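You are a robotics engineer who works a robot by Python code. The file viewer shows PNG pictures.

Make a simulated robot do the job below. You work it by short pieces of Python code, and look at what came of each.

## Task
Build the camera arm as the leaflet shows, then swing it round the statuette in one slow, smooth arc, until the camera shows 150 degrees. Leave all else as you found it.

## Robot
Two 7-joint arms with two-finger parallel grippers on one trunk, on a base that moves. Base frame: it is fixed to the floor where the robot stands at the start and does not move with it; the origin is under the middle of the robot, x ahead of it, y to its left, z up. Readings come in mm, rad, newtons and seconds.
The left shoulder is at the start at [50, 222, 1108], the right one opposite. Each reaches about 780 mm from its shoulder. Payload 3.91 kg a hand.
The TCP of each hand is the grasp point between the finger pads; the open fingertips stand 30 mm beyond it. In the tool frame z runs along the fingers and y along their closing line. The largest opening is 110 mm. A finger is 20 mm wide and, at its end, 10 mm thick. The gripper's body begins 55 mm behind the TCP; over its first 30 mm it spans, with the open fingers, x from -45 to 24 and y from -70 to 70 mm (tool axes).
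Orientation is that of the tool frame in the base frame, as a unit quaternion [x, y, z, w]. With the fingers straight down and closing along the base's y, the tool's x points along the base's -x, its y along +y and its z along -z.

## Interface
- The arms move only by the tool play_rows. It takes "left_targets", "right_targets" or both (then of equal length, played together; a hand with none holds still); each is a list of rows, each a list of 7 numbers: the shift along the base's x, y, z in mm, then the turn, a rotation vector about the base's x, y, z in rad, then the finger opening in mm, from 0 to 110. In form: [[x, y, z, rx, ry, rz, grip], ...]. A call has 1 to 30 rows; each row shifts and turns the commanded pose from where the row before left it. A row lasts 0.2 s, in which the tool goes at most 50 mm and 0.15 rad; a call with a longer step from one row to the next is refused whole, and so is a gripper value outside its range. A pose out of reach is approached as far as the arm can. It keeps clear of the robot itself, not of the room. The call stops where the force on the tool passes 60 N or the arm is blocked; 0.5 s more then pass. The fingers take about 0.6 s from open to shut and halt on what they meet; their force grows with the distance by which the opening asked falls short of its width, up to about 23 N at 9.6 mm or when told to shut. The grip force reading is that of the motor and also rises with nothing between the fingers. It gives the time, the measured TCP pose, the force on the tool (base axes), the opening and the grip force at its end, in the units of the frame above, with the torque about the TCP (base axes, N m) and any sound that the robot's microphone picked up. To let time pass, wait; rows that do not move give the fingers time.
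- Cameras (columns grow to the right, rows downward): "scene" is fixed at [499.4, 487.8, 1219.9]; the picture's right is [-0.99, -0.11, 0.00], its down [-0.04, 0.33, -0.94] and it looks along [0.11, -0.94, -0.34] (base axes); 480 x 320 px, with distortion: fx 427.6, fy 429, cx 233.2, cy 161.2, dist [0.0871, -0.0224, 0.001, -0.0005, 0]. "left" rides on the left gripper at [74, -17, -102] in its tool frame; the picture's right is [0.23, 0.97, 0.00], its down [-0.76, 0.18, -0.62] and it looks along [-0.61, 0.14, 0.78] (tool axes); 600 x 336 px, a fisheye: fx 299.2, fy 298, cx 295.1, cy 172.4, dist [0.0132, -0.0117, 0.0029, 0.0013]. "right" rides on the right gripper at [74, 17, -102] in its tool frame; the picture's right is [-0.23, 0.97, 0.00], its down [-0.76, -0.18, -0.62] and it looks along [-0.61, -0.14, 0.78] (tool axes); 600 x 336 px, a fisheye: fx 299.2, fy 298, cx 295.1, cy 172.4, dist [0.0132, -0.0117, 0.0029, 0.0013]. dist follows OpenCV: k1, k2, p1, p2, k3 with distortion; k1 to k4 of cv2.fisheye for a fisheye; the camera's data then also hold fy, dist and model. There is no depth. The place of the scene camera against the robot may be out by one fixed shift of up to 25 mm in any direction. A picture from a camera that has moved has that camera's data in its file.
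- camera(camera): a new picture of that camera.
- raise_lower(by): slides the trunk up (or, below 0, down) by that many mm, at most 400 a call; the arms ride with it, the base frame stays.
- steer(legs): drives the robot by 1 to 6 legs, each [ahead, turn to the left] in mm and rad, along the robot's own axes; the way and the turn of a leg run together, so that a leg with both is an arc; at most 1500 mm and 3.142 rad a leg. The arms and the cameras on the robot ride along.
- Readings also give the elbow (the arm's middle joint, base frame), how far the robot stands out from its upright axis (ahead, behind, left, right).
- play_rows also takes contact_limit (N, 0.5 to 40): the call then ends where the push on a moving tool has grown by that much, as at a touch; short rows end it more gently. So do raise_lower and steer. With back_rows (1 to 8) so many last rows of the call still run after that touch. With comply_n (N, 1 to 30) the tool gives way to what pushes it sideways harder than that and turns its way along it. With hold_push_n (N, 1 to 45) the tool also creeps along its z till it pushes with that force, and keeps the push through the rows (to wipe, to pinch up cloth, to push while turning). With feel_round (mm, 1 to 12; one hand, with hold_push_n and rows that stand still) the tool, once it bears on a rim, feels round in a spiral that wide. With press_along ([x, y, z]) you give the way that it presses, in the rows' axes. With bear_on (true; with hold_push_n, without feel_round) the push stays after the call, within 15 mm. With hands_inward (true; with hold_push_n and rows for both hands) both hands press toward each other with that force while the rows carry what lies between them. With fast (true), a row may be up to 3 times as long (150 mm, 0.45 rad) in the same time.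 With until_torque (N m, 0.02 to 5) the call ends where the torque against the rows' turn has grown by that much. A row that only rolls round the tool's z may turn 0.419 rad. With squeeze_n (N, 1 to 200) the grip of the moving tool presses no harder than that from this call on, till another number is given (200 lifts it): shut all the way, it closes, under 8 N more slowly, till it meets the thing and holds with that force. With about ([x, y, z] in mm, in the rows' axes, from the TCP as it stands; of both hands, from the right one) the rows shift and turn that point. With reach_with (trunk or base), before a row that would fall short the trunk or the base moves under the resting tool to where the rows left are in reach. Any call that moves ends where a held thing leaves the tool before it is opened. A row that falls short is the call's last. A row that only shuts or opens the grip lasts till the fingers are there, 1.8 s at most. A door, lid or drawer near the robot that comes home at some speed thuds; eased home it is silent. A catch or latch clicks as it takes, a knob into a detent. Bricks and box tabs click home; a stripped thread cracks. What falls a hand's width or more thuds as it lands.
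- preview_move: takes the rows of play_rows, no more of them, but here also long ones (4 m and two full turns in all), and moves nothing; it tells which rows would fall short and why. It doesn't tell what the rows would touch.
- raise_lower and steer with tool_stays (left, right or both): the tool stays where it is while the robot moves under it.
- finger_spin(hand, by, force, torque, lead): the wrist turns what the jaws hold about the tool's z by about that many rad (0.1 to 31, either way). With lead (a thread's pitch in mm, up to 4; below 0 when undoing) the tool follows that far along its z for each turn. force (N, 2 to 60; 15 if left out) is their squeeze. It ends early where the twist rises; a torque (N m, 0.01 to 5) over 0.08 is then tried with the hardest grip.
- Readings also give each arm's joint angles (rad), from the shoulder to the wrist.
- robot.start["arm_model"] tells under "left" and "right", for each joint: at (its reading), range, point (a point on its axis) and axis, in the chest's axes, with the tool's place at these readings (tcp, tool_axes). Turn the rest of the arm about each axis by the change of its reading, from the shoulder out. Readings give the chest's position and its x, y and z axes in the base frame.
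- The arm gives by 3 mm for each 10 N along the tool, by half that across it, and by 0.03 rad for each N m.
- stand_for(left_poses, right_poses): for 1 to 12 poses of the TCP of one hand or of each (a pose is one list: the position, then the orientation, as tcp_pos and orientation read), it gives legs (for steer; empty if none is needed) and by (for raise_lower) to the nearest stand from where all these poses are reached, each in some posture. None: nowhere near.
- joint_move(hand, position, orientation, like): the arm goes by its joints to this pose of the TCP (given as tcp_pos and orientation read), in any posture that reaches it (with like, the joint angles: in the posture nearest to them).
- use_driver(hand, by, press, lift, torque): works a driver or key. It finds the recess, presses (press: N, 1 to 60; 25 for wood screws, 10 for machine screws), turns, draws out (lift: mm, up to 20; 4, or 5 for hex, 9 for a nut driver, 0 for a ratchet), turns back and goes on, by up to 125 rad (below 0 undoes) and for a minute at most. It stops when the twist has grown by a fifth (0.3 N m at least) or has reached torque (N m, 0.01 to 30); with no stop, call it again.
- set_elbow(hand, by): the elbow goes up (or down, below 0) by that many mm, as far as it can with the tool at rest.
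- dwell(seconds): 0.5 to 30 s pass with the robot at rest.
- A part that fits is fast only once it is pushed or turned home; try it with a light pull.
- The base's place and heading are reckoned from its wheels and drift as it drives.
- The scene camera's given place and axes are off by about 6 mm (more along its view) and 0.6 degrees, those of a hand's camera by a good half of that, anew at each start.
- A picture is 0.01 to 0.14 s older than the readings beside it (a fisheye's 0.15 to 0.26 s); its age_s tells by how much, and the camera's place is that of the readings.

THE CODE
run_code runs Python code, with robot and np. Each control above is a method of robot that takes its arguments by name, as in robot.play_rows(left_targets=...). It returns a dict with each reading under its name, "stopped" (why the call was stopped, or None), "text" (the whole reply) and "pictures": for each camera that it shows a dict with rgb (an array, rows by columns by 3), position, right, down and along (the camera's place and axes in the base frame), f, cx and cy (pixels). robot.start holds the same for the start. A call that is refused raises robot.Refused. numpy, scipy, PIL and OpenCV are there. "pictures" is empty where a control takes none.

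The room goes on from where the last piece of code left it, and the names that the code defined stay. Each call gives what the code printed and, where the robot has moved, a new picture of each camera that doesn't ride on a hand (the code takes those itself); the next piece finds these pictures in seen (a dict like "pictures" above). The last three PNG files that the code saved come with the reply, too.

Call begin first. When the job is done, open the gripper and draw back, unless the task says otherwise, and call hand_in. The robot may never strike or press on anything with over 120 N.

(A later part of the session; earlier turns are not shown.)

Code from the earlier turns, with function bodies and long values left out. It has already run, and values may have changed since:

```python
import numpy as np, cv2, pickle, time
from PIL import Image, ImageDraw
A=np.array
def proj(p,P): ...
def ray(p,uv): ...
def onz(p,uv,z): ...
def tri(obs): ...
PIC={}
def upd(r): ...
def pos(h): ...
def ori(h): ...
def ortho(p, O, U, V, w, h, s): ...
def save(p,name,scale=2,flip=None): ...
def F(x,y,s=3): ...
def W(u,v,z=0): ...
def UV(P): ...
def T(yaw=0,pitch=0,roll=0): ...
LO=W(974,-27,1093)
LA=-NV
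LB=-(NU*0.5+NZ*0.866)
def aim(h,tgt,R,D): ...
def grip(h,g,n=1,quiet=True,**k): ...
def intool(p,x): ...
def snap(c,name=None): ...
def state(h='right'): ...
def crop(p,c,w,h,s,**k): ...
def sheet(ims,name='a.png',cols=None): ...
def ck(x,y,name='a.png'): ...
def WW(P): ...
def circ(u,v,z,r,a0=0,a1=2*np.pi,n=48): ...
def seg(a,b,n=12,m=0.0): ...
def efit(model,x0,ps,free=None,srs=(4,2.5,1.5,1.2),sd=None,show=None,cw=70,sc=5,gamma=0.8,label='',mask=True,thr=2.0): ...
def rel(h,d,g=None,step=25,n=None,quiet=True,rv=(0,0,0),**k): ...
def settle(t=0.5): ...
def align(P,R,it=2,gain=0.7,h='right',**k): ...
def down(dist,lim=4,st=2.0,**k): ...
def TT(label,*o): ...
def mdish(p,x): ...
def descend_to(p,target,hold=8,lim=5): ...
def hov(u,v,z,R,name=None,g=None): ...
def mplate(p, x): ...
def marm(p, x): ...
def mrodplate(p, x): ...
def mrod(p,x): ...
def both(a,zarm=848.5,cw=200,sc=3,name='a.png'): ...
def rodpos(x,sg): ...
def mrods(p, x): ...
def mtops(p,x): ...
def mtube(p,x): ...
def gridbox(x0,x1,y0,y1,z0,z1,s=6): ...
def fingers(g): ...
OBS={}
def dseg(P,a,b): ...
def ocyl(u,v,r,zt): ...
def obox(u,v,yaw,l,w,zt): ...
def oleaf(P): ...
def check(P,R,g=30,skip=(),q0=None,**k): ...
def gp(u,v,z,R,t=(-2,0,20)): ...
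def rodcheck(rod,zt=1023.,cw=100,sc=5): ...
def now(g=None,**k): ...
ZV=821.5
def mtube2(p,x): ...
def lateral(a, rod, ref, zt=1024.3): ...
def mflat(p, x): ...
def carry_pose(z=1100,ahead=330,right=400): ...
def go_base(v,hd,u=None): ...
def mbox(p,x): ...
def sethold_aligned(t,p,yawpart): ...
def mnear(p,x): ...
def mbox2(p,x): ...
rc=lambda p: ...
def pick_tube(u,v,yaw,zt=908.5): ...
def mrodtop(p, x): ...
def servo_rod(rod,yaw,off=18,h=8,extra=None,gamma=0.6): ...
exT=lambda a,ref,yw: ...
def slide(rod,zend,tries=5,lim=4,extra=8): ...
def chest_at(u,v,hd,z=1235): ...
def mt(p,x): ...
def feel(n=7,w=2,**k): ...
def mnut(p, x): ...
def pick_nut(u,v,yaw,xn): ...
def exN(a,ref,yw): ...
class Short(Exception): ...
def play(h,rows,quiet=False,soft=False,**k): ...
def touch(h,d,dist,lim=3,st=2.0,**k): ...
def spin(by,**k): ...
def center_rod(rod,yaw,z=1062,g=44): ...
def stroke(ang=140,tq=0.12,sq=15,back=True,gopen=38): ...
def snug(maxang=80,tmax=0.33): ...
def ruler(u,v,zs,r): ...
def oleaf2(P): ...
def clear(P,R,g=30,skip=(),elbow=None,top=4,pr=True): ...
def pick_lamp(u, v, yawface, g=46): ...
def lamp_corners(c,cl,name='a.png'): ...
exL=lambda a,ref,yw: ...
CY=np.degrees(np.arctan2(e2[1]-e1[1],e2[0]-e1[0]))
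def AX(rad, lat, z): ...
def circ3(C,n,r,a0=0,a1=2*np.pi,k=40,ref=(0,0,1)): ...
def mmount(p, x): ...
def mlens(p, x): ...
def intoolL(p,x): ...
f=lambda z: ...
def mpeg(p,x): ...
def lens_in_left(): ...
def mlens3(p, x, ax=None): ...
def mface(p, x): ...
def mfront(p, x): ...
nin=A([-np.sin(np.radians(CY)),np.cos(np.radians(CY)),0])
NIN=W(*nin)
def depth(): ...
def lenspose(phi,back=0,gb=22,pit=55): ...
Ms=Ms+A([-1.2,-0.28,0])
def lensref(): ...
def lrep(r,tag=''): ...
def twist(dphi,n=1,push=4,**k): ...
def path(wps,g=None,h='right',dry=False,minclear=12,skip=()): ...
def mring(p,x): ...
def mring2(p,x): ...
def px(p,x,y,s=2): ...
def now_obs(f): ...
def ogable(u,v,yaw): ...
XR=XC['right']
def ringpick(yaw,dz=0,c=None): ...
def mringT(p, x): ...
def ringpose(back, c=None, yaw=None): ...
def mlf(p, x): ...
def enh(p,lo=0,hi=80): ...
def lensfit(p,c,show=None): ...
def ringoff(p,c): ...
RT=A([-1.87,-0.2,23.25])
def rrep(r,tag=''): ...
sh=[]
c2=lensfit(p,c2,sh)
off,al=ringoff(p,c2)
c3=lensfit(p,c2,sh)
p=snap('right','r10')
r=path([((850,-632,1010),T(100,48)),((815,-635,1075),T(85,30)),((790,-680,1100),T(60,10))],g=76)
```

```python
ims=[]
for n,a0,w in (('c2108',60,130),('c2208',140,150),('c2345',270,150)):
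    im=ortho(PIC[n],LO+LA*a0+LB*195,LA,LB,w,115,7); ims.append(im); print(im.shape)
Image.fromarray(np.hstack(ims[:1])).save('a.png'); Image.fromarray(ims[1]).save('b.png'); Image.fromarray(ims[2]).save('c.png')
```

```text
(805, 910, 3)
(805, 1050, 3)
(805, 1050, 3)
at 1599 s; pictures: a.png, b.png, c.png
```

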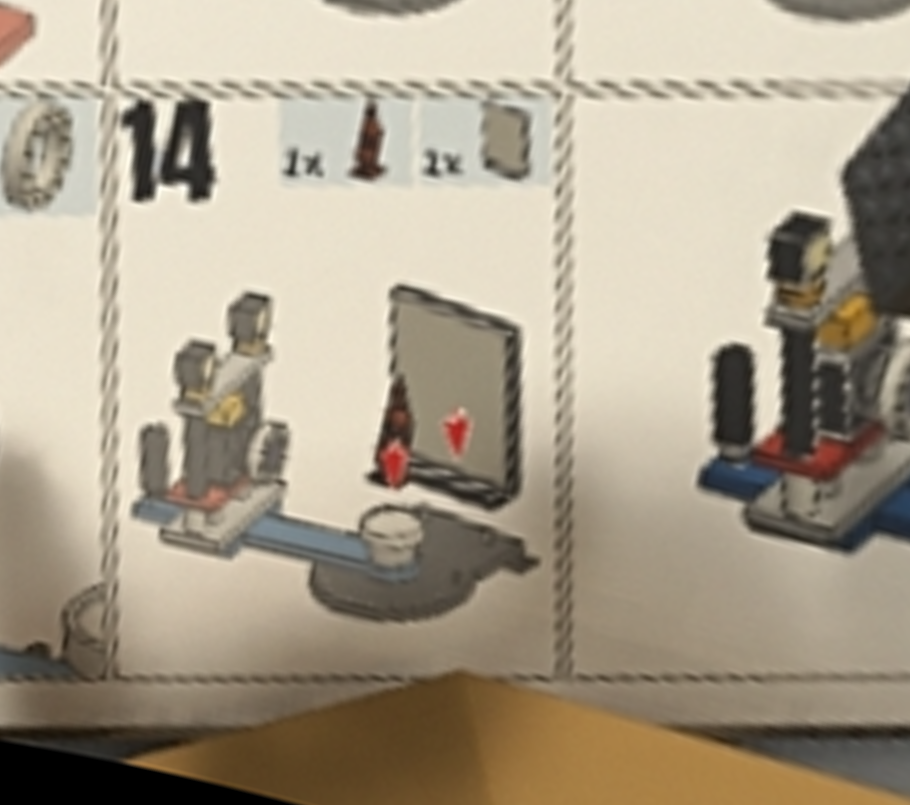

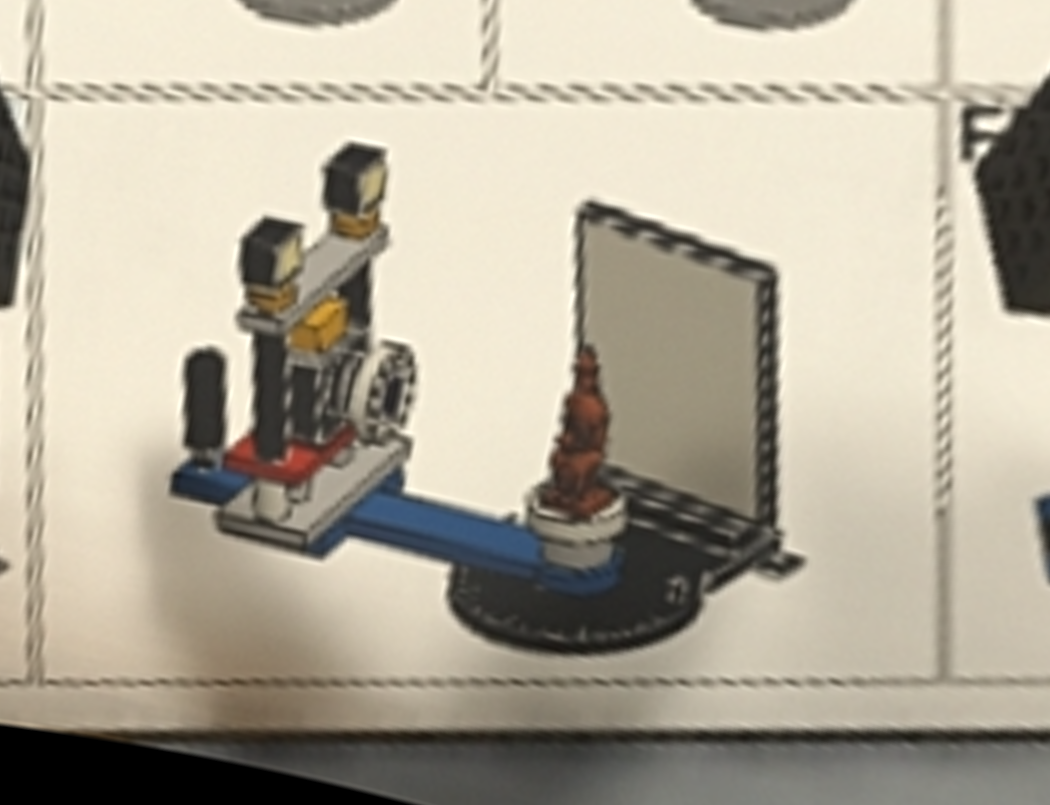

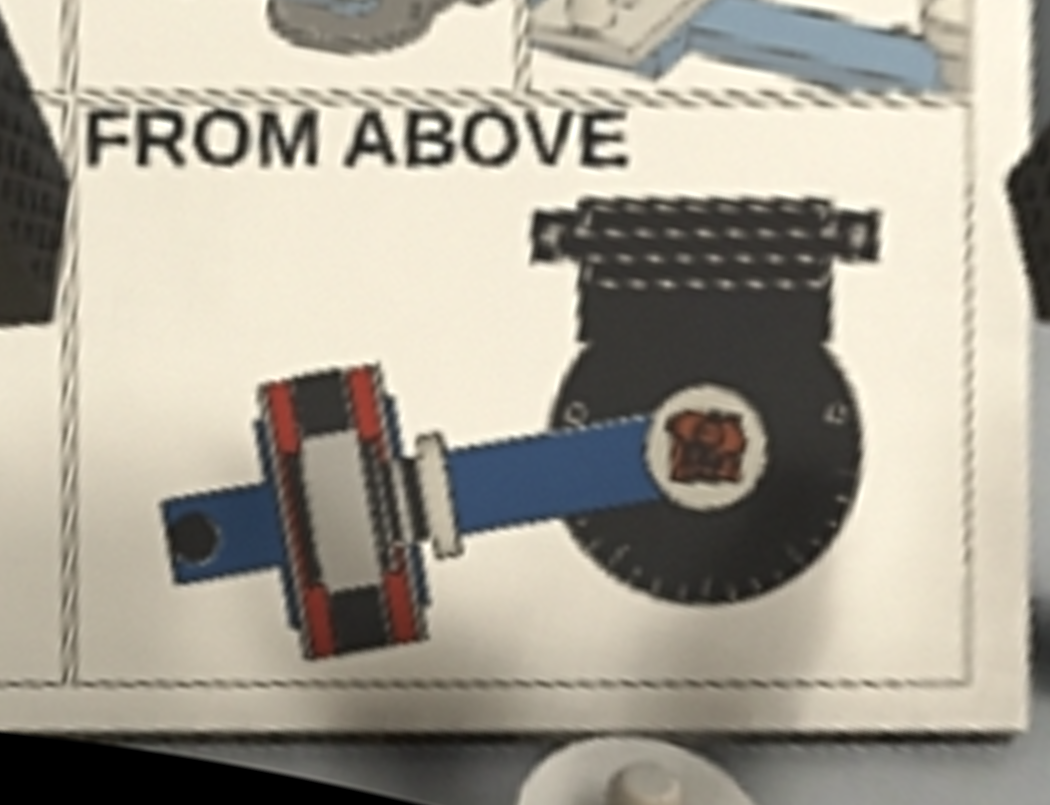

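```python
PV=A([882,-696.]); 
views=[('p1',(965,-700,835),T(10,0),230),('p2',(965,-700,835),T(50,5),220)]
for n,tg,R,D in views:
    Pa=UV(aim('right',W(*tg),R,D)); print(n,Pa.round(),end=' ')
    r=path([((Pa[0]-10,Pa[1],1040),R),(Pa,R)] if n=='p1' else [(Pa,R)],g=100)
    if r: p=snap('right',n); save(p,'a.png' if n=='p1' else 'b.png',2)
```

```text
p1 [ 947. -695.  943.] worst (35.5, 'wall', 'body', array([ 947., -695.,  943.])) ik 0.0 [ 1.03  1.09 -1.06  1.04  1.36 -1.47  0.53]
p2 [ 946. -712.  932.] worst (13.6, 'wall', 'body', array([ 946., -712.,  932.])) ik 0.0 [ 0.95  1.19 -1.07  1.14  1.42 -1.32 -0.17]
at 1604 s; pictures: scene, a.png, b.png
```

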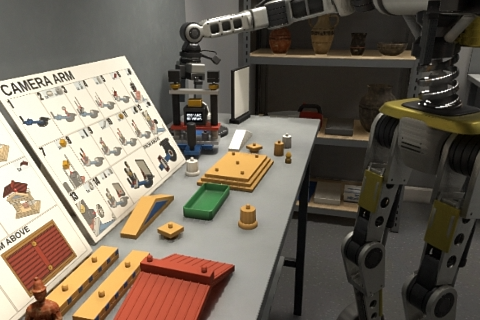

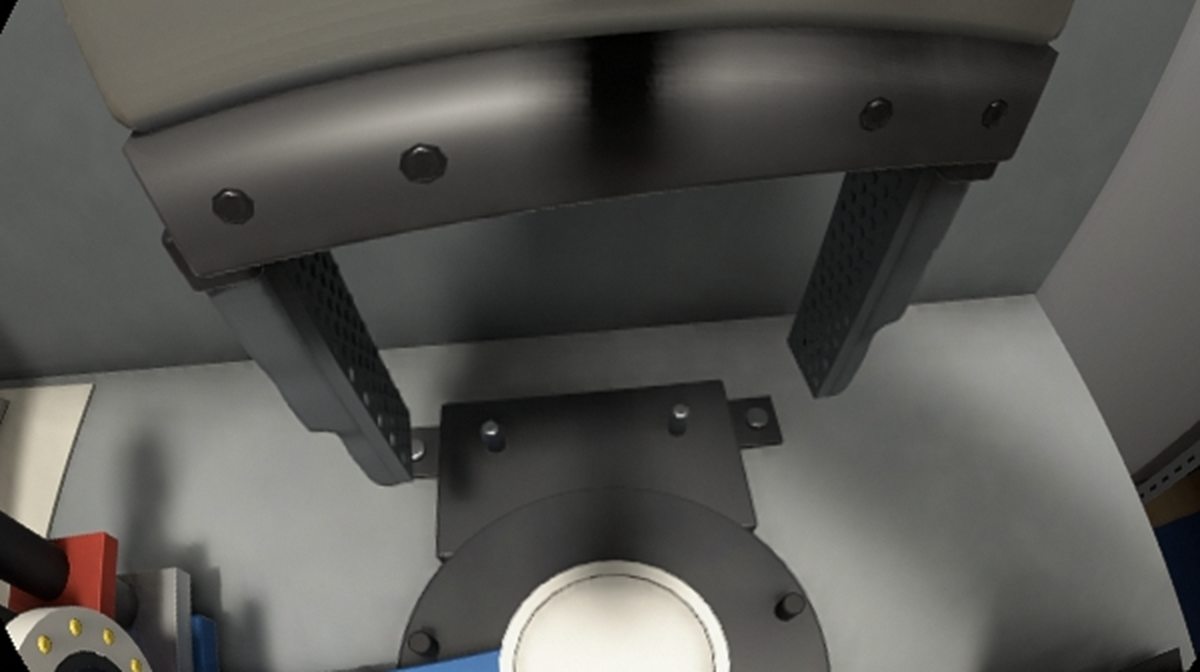

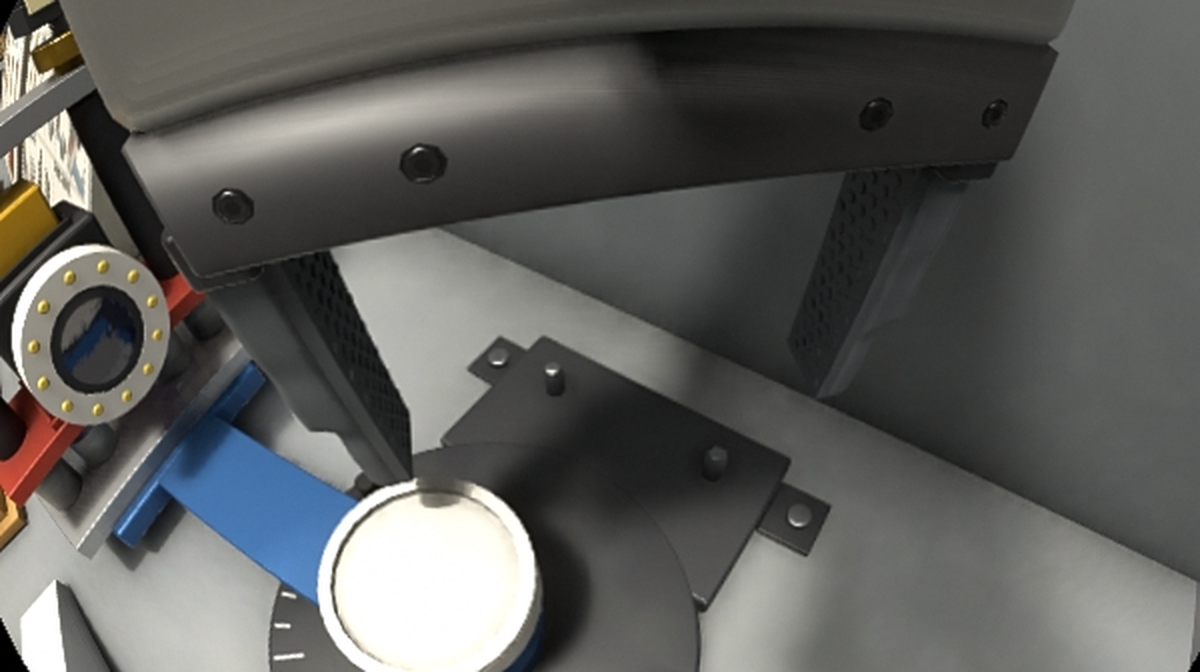

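```python
R=T(-15,12); Pa=UV(aim('right',W(975,-700,835),R,235)); print(Pa)
r=path([(Pa+[-5,0,10],T(10,5)),(Pa,R)],g=100)
p=snap('right','p3')
pinA=UV(tri([(PIC['p1'],F(490,429,2)),(PIC['p2'],F(553,371,2))])[0]); pinB=UV(tri([(PIC['p1'],F(681,411,2)),(PIC['p2'],F(716,456,2))])[0]); print(pinA,pinB)
sh=[]
for pin in (pinA,pinB):
    for n in ('p1','p2','p3'):
        q=enh(PIC[n],0,130); sh.append(crop(q,proj(q,W(*(pin-[0,0,5]))[None])[0],40,40,12))
sheet(sh,'a.png',3); save(p,'b.png',2)
```

```text
[ 936.605 -680.794  940.795]
worst (17.8, 'wall', 'body', array([ 943., -706.,  936.])) ik 0.0 [ 0.99  1.16 -1.12  1.32  1.18 -1.36  1.22]
[ 983.323 -650.294  841.888] [ 985.543 -723.642  845.428]
at 1608 s; pictures: scene, a.png, b.png
```

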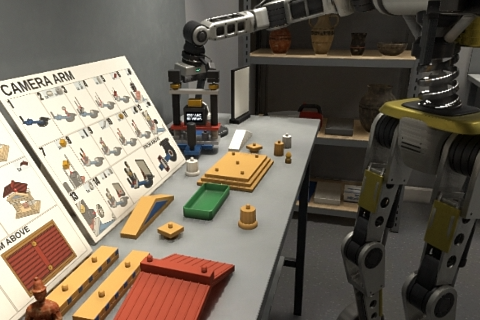

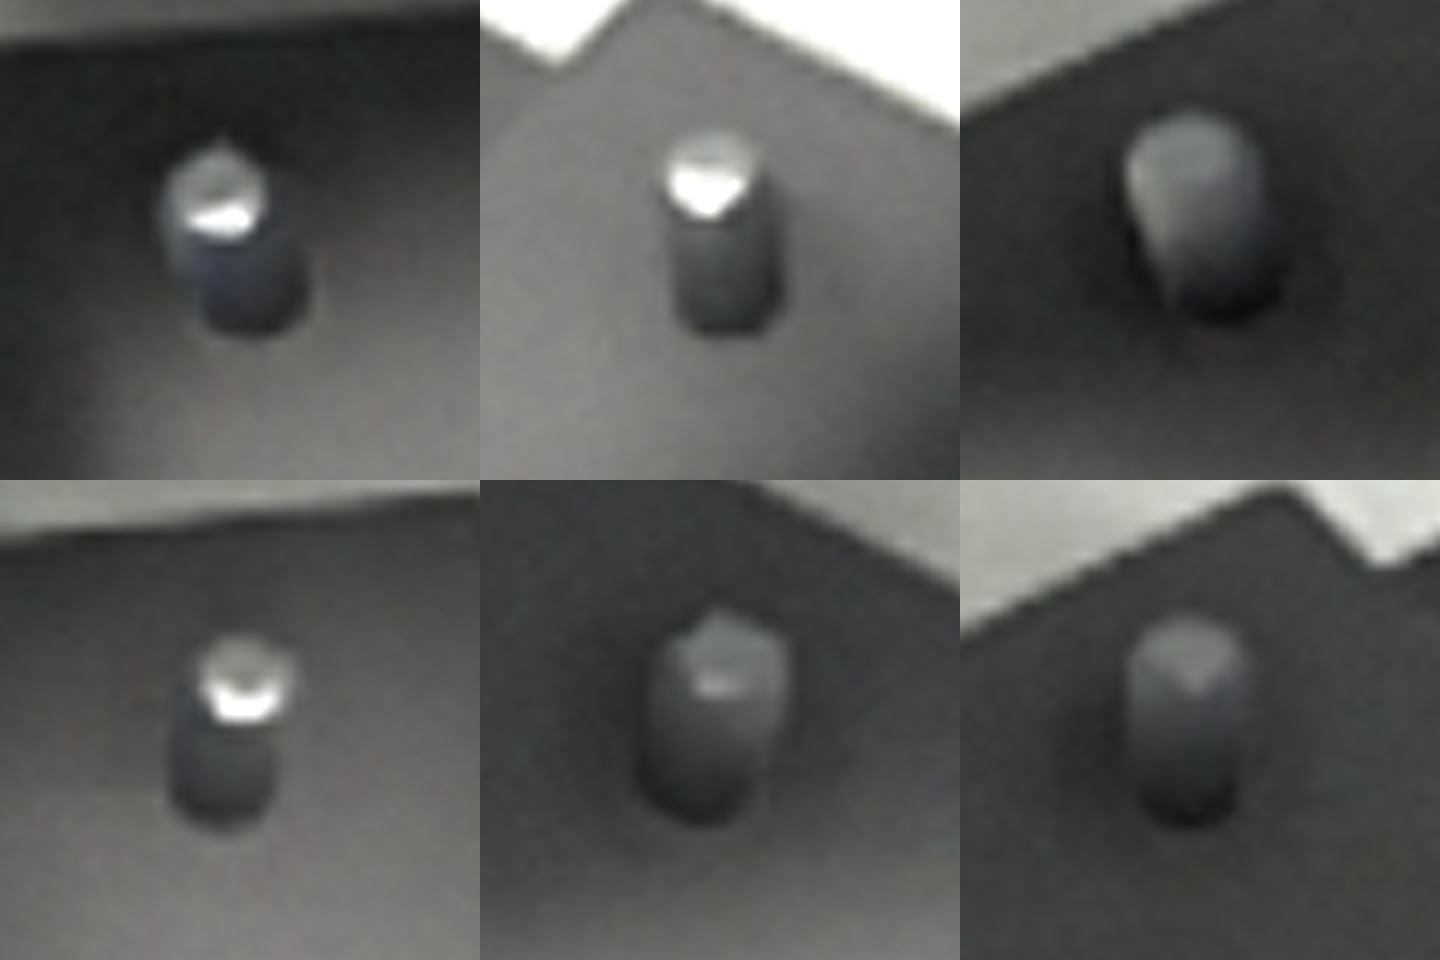

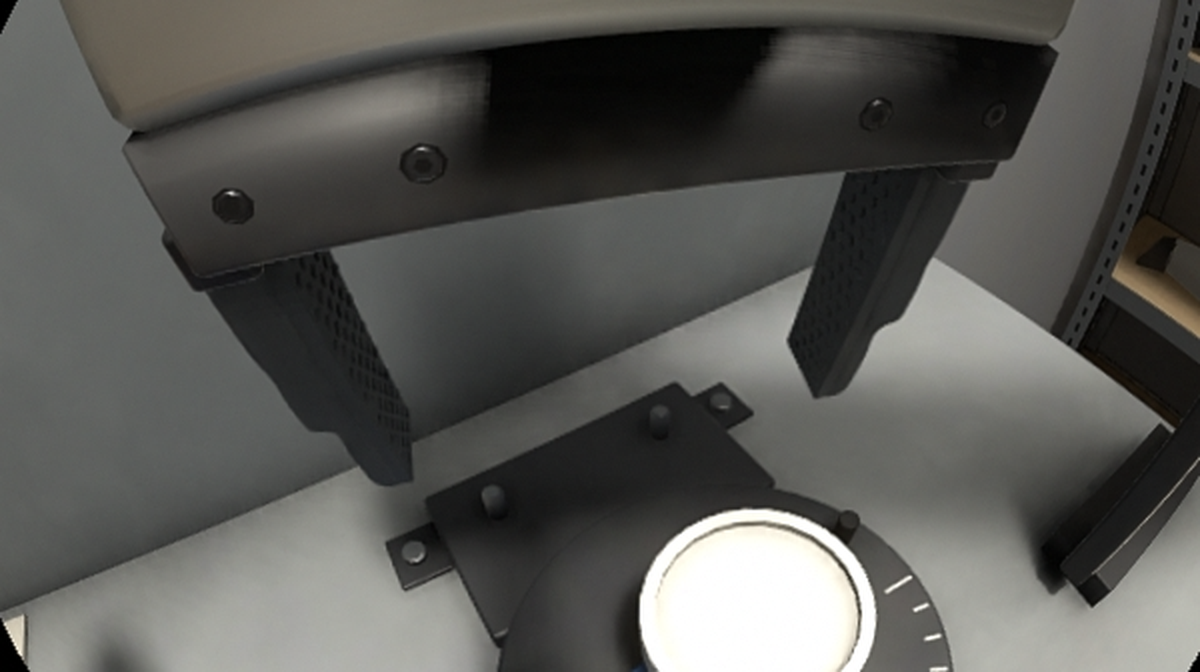

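```python
for nm,cl in [('Atip',[(214,188),(708,160),(1187,150)]),('Abase',[(255,292),(728,290),(1226,278)]),('Btip',[(245,672),(722,655),(1190,650)]),('Bbase',[(220,785),(693,782),(1188,788)])]:
    X,e=tri([ck(*c) for c in cl]); print(nm,UV(X).round(1),e)
def LOC(x,a,b,z):
    c,s=np.cos(np.radians(x[2])),np.sin(np.radians(x[2])); return [x[0]+a*c-b*s,x[1]+a*s+b*c,z]
def mplate(p,x): # pivot u v, yaw, z top, back, half width, disc r
    return [seg(LOC(x,x[4],-x[5],x[3]),LOC(x,x[4],x[5],x[3]),40),seg(LOC(x,x[4],-x[5],x[3]),LOC(x,x[4]-6,-x[5],x[3]),4),seg(LOC(x,x[4],x[5],x[3]),LOC(x,x[4]-6,x[5],x[3]),4),
            seg(LOC(x,75,-x[5],x[3]),LOC(x,55,-x[5],x[3]),10),seg(LOC(x,75,x[5],x[3]),LOC(x,55,x[5],x[3]),10)]
for nm,obs in [('cA',[('p1',(443,406)),('p2',(543,337)),('p3',(427,499))]),('cB',[('p1',(722,380)),('p2',(789,460)),('p3',(677,382))]),('stopA',[('p1',(419,642))]),('stopB',[('p1',(793,603)),('p3',(848,519))])]:
    if len(obs)>1: X,e=tri([(PIC[n],F(*c,2)) for n,c in obs]); print(nm,UV(X).round(1),e)
sh=[]
mrim=lambda p,x:[circ(x[0],x[1],x[2],x[3],n=80)]
xd=efit(mrim,[887,-691,885,29],[PIC['p1'],PIC['p2'],PIC['p3'],PIC['r2']],show=sh,cw=140,sc=3,srs=(6,4,2.5,1.5)); sheet(sh,'b.png',4)
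```

```text
Atip [ 981.6 -651.5  846.9] [array([-0.5,  0.9]), array([ 0.6, -0.5]), array([ 0.3, -0.2])]
Abase [ 981.8 -651.5  832.5] [array([0. , 0.9]), array([ 0.4, -0.6]), array([-0.1, -0.1])]
Btip [ 985.6 -723.5  846.7] [array([0. , 0.5]), array([ 0.3, -0.4]), array([-0., -0.])]
Bbase [ 985.4 -723.5  832.2] [array([-0.3,  0.6]), array([ 0.3, -0. ]), array([-0.1, -0.4])]
cA [1000.8 -627.9  831.8] [array([-0.3,  0.7]), array([ 0.4, -0.4]), array([ 0.1, -0.2])]
cB [1007.  -745.2  832.7] [array([0.1, 0.1]), array([ 0.1, -0.3]), array([0. , 0.1])]
stopB [ 907.6 -752.4  846.8] [array([0.3, 0.6]), array([-0.6, -0.3])]
 [ 888.37 -692.18  883.99   29.15] med 0.32
at 1608 s; pictures: b.png
```

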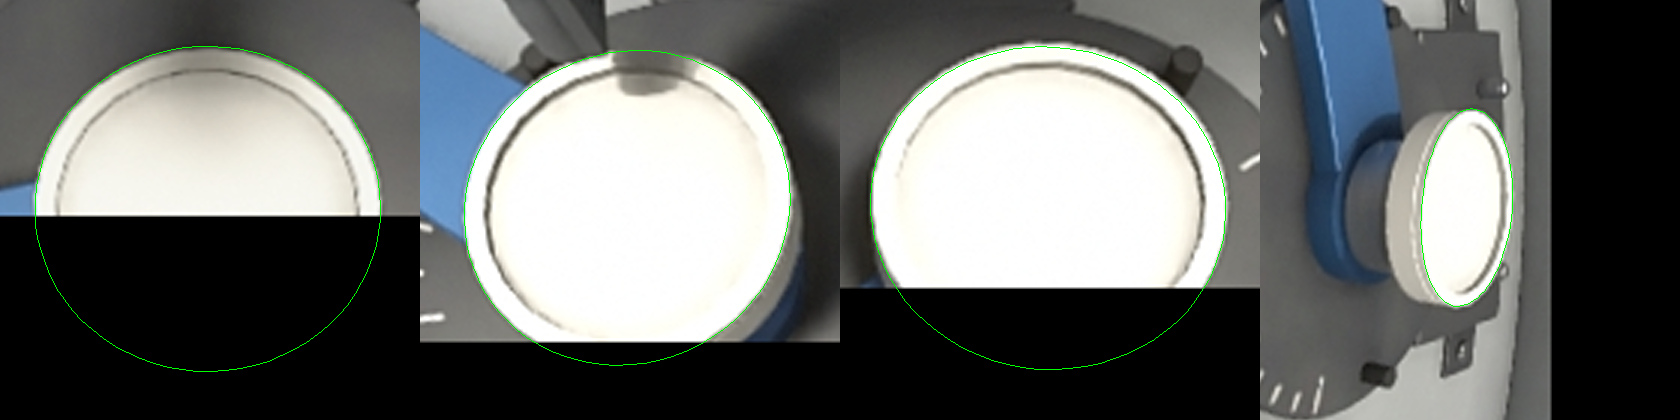

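```python
PV=A([888.4,-692.2]); PINA=A([981.7,-651.5]); PINB=A([985.5,-723.5]); BY=2.9
for n,c in [('p1',(95,373)),('p1',(250,360)),('p1',(400,347)),('p1',(780,316)),('p1',(1035,293)),('p2',(440,231)),('p2',(780,384)),('p2',(1195,578)),('p3',(3,610)),('p3',(420,440)),('p3',(800,270))]:
    print(n,UV(onz(PIC[n],F(*c,2),ZV)).round(1))
q=intool(PIC['p1'],XR)
def onx(q,uv,x): r=ray(q,uv); return q['position']+r*(x-q['position'][0])/r[0]
for c in [(125,148),(198,276),(1057,48),(1010,160),(165,237),(192,288),(995,175)]:
    print(c,[onx(q,F(*c,2),x).round(1) for x in (24,20)])
print(onx(q,F(412,480,2),10),onx(q,F(816,397,2),10))
```

```text
p1 [1028.  -399.7  821.5]
p1 [1034.9 -516.2  821.5]
p1 [1039.9 -599.5  821.5]
p1 [1049.6 -784.   821.5]
p1 [1060.  -958.1  821.5]
p2 [1034.6 -515.7  821.5]
p2 [1047.2 -723.4  821.5]
p2 [1061.4 -954.3  821.5]
p3 [1029.2 -383.   821.5]
p3 [1041.6 -633.4  821.5]
p3 [1055.8 -865.   821.5]
(125, 148) [array([ 24. ,  53.5, -75.5]), array([ 20. ,  56.4, -73.6])]
(198, 276) [array([ 24. ,  53.7, -57.6]), array([ 20. ,  56.7, -54.2])]
(1057, 48) [array([ 24. , -52. , -76.2]), array([ 20. , -57.8, -74.4])]
(1010, 160) [array([ 24. , -52.6, -57.2]), array([ 20. , -58.4, -53.9])]
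(165, 237) [array([ 24. ,  54.7, -64. ]), array([ 20. ,  57.7, -61.2])]
(192, 288) [array([ 24. ,  55.4, -56.1]), array([ 20. ,  58.5, -52.6])]
(995, 175) [array([ 24. , -50.7, -54.5]), array([ 20. , -56.4, -50.9])]
[10.    50.581 27.333] [ 10.    -50.392  27.15 ]
at 1608 s; pictures: none, as the robot has not moved
```

```python
wn=A([np.cos(np.radians(3.2)),np.sin(np.radians(3.2))])
OBS['wall']=now_obs(lambda P: np.maximum(-((P[:,:2]-[1044.8,-687.5])@wn),0))
OBS['dish']=now_obs(ocyl(PV[0],PV[1],29.5,885))
SC=A([822,-884,900.])
R=T(-60,10); Pa=UV(aim('right',W(*SC),R,270)); print(Pa)
r=path([((900,-690,1040),T(-20,10)),((Pa[0],Pa[1]+20,1070),R),(Pa,R)],g=100)
if r: p=snap('right','b1'); save(p,'a.png',2)
state()
```

```text
[ 803.993 -827.953 1036.211]
worst (25.4, 'screen', 'fingers', array([ 804., -828., 1036.])) ik 0.0 [ 1.02  1.85 -1.18  2.    1.48 -1.46  2.05]
uvz [ 805.265 -828.476 1035.1  ] q [ 1.03   1.845 -1.19   1.995  1.484 -1.459  2.047] elbow [  613.894 -1023.677  1276.7  ] chest z 1236.8
at 1612 s; pictures: scene, a.png
```

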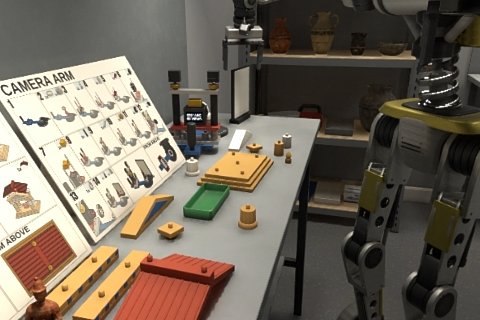

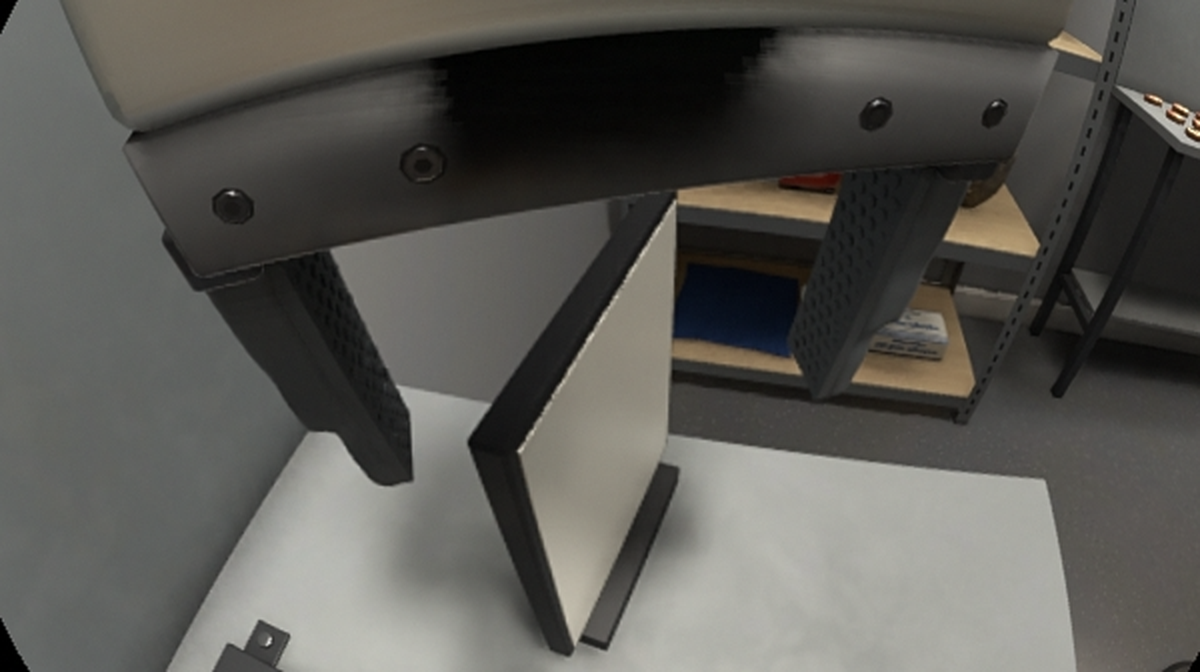

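```python
R=T(-5,5); Pa=UV(aim('right',W(815,-884,905),R,290)); print(Pa)
r=path([((790,-850,1075),T(-30,8)),(Pa,R)],g=100)
if r: p=snap('right','b2'); save(p,'a.png',2)
R=T(70,0); Pa=A([805,-900,1062.])
r=path([((775,-890,1070),T(30,0)),(Pa,R)],g=100)
if r: p=snap('right','b3'); save(p,'b.png',2)
state()
```

```text
[ 761.545 -864.659 1063.18 ]
worst (22.9, 'screen', 'fingers', array([ 802., -833., 1043.])) ik 0.0 [ 1.13  2.13 -1.27  2.14  1.65 -1.33  0.93]
worst (34.2, 'screen', 'fingers', array([ 769., -877., 1066.])) ik 0.1 [ 1.18  2.04 -1.31  1.85  1.71 -1.44 -0.59]
uvz [ 805.356 -899.302 1060.7  ] q [ 1.162  2.033 -1.293  1.838  1.724 -1.44  -0.599] elbow [  564.526 -1053.359  1286.1  ] chest z 1236.2
at 1619 s; pictures: scene, a.png, b.png
```

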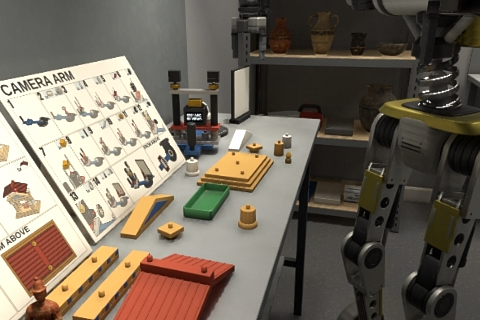

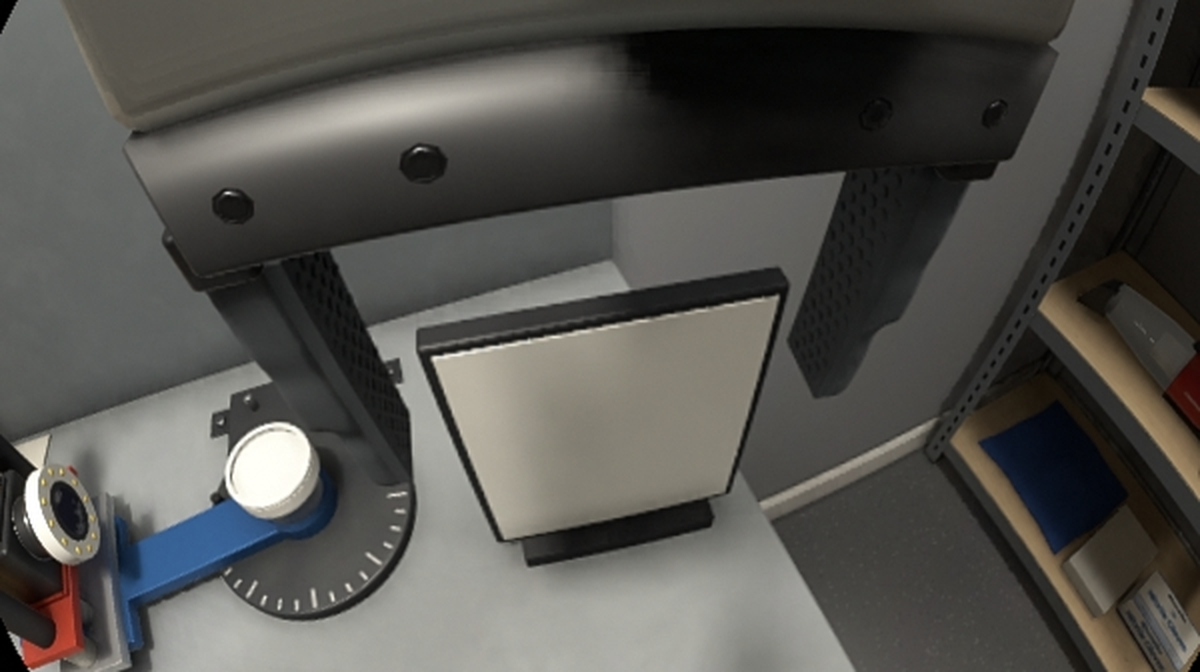

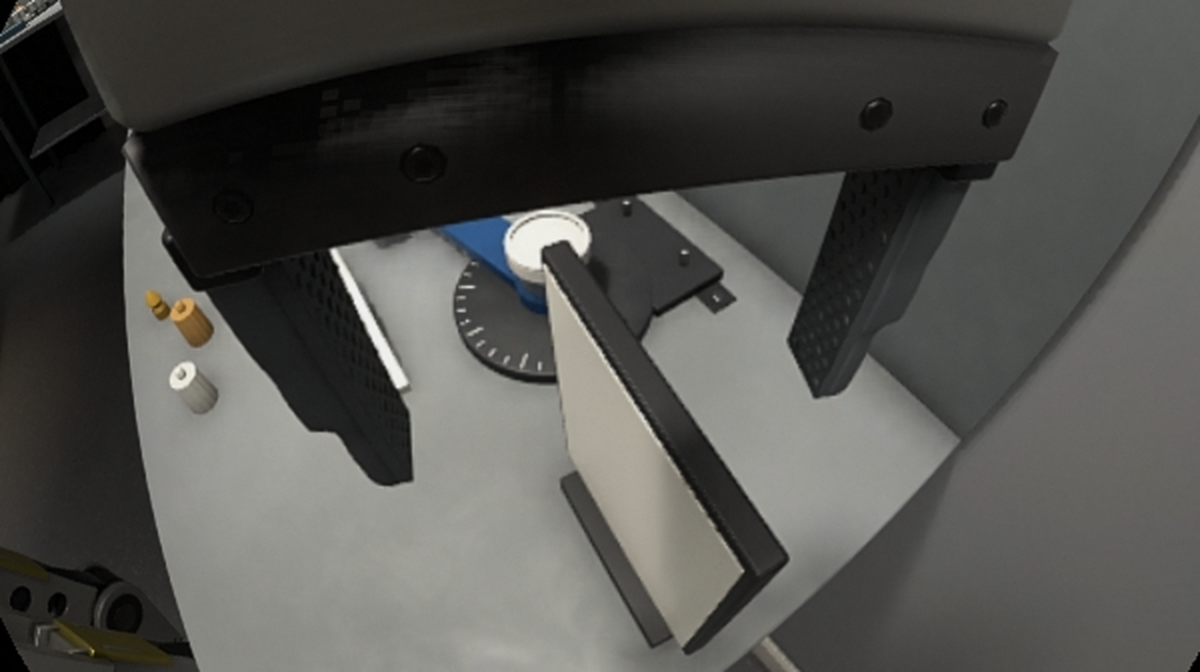

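```python
for nm,obs in [('topL back',[('b1',(469,441)),('b2',(417,329)),('b3',(567,241))]),('topR back',[('b2',(780,268)),('b3',(789,559))]),('topL front',[('b1',(513,450)),('b2',(419,346)),('b3',(543,248))]),('topR front',[('b2',(788,285)),('b3',(758,575))]),
   ('footL top front',[('b1',(607,643)),('b2',(526,558)),('b3',(561,480))]),('footR top front',[('b1',(679,468)),('b2',(714,516)),('b3',(652,644))]),('botL front',[('b1',(571,655)),('b2',(499,543))])]:
    X,e=tri([(PIC[n],F(*c,2)) for n,c in obs]); print(nm,UV(X).round(1),e)
```

```text
topL back [ 838.9 -815.2 1005.6] [array([ 0.4, -0.2]), array([-1.5, -1.2]), array([-0.1,  1.6])]
topR back [ 826.  -951.4 1006.2] [array([-0.6, -0.5]), array([-0.4,  1. ])]
topL front [ 827.9 -815.3 1007.4] [array([2.8, 1.4]), array([-1.6, -2. ]), array([0.9, 1. ])]
topR front [ 816.6 -949.7 1005.9] [array([-0.7, -0.6]), array([-0.4,  1.2])]
footL top front [ 815.2 -826.7  836.8] [array([1.2, 0.8]), array([-0.6, -1.2]), array([0.3, 0.5])]
footR top front [ 805.1 -935.2  839.4] [array([0.4, 0.6]), array([-0.3, -1. ]), array([-0.3,  0.6])]
botL front [ 827.4 -814.   842.4] [array([0.1, 0.2]), array([ 0.1, -0.2])]
at 1619 s; pictures: none, as the robot has not moved
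```

```python
R=T(115,-8); Pa=A([865,-895,1062.])
r=path([(Pa,R)],g=100)
if r: p=snap('right','b4'); save(p,'a.png',2)
```

```text
worst (27.3, 'screen', 'fingers', array([ 848., -896., 1062.])) ik 0.0 [ 1.13  1.84 -1.21  1.66  1.54 -1.52 -1.36]
at 1621 s; pictures: scene, a.png
```

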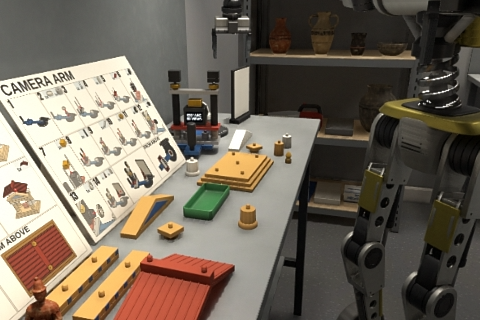

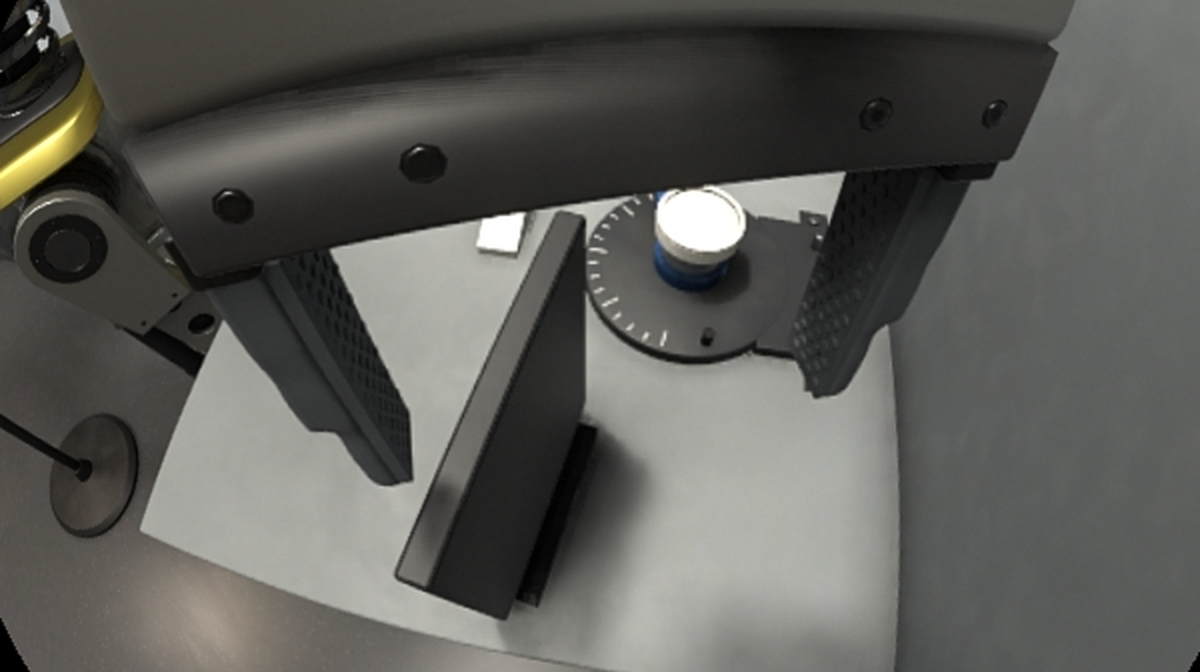

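```python
def mscreen(p,x,foot=True):
    # u v yaw | 3 half length,4 half thick,5 ztop,6 zbot | 7 foot half length,8 foot front,9 foot back,10 foot top
    c=UV(p['position']); cs,sn=np.cos(np.radians(x[2])),np.sin(np.radians(x[2])); a=(c[0]-x[0])*cs+(c[1]-x[1])*sn; b=-(c[0]-x[0])*sn+(c[1]-x[1])*cs
    L=lambda a,b,z:LOC(x,a,b,z); h,t,zt,zb=x[3:7]; out=[]
    sa=1 if a>0 else -1; sb=1 if b>0 else -1; endvis=abs(b)>h
    out.append(seg(L(t,-h,zt),L(t,h,zt),30,.05))
    if sa>0: out.append(seg(L(-t,-h,zt),L(-t,h,zt),30,.05))
    for s in (1,-1): out.append(seg(L(-t,s*h,zt),L(t,s*h,zt),6,.2))
    out.append(seg(L(sa*t,-sb*h,zt),L(sa*t,-sb*h,zb),20,.1))
    out.append(seg(L((-sa if endvis else sa)*t,sb*h,zt),L((-sa if endvis else sa)*t,sb*h,zb),20,.1))
    if foot:
        e=x[9] if sa>0 else -x[8]; hf=x[7]; zf=x[10]
        out.append(seg(L(e,-hf,ZV),L(e,hf,ZV),24,.06))
        for s in (1,-1): out.append(seg(L(e,s*hf,zf),L(e-sa*8,s*hf,zf),5,.15))
    return out
ps=[PIC[n] for n in ('b1','b2','b3','b4')]
xs=efit(mscreen,[827.3,-883,-5.3,68.3,5,1005.5,841,54.5,17.7,17.7,838],ps,srs=(3,2,1.5,1.2),sd=[9,9,9,9,2,9,1,9,9,9,1])
sh=[crop(enh(p,0,150),proj(p,W(827,-883,920)[None])[0],230,240,3,lines=mscreen(p,xs)) for p in ps]; sheet(sh,'a.png',2)
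for p in ps: efit(mscreen,xs,[p],free=[0,1,2],srs=(2,1.5,1.2))
```

```text
[ 827.44 -883.19   -5.17   69.48    4.98 1006.53  841.     56.03   17.78   17.42  835.61] med 0.19
 [ 827.32 -883.57   -5.39   69.48    4.98 1006.53  841.     56.03   17.78   17.42  835.61] med 0.15
 [ 828.31 -882.9    -5.2    69.48    4.98 1006.53  841.     56.03   17.78   17.42  835.61] med 0.11
 [ 827.15 -882.47   -5.38   69.48    4.98 1006.53  841.     56.03   17.78   17.42  835.61] med 0.2
 [ 827.54 -883.22   -5.22   69.48    4.98 1006.53  841.     56.03   17.78   17.42  835.61] med 0.19
at 1621 s; pictures: a.png
```

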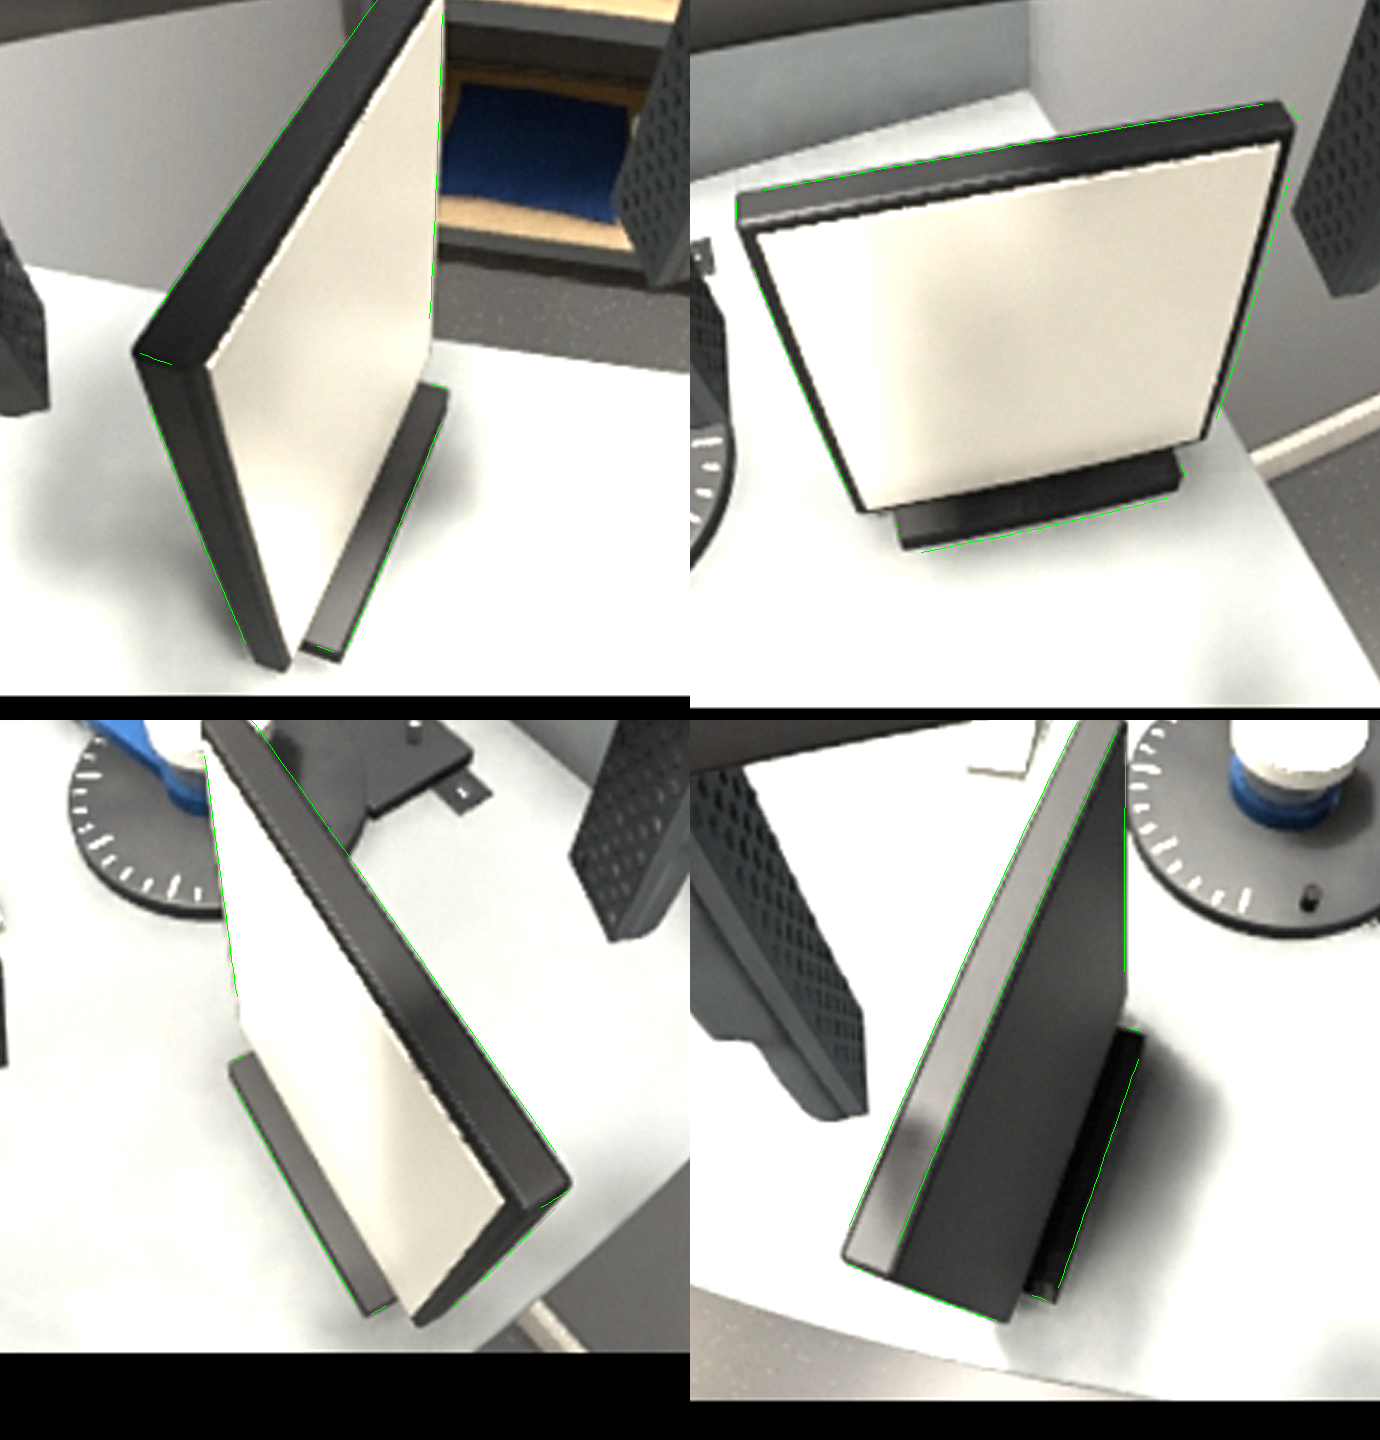

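```python
xs[:3]=[827.5,-883.1,-5.25]
OBS['screen']=now_obs(obox(827.5,-883.1,84.75,139,10,1005))
R=T(84.75,0); align(W(827.5,-883.1,1050),R,grip=44); settle()
p=snap('right','b5'); x=efit(mscreen,xs,[p],free=[0,1,2],srs=(2,1.5,1.2)); print(UV(p['tcp'])); save(p,'a.png',2)
d=x[:2]-UV(p['tcp'])[:2]; print(d)
rel('right',W(d[0],d[1],0)*0.8+[0,0,-20],n=3); r=down(37,lim=3,st=4)
r=settle(); p=snap('right','b6'); save(p,'b.png',2); x=efit(mscreen,xs,[p],free=[0,1,2],srs=(2,1.5,1.2)); print(UV(p['tcp']))
```

```text
[ 827.59 -883.29   -5.05   69.48    4.98 1006.53  841.     56.03   17.78   17.42  835.61] med 0.19
[ 827.521 -883.709 1049.154]
[0.07  0.423]
held [ 828.908 -868.982  952.19 ] 84.9 [0.07  0.817] tcp z 992.6 F [-1.1 -0.6 -0.7] T [ 0.01  0.   -0.04] gap 44.3 
 [ 827.5  -703.31   -5.25   69.48    4.98 1006.53  841.     56.03   17.78   17.42  835.61] med 0.0
[ 828.448 -882.649  994.598]
at 1629 s; pictures: scene, a.png, b.png
```

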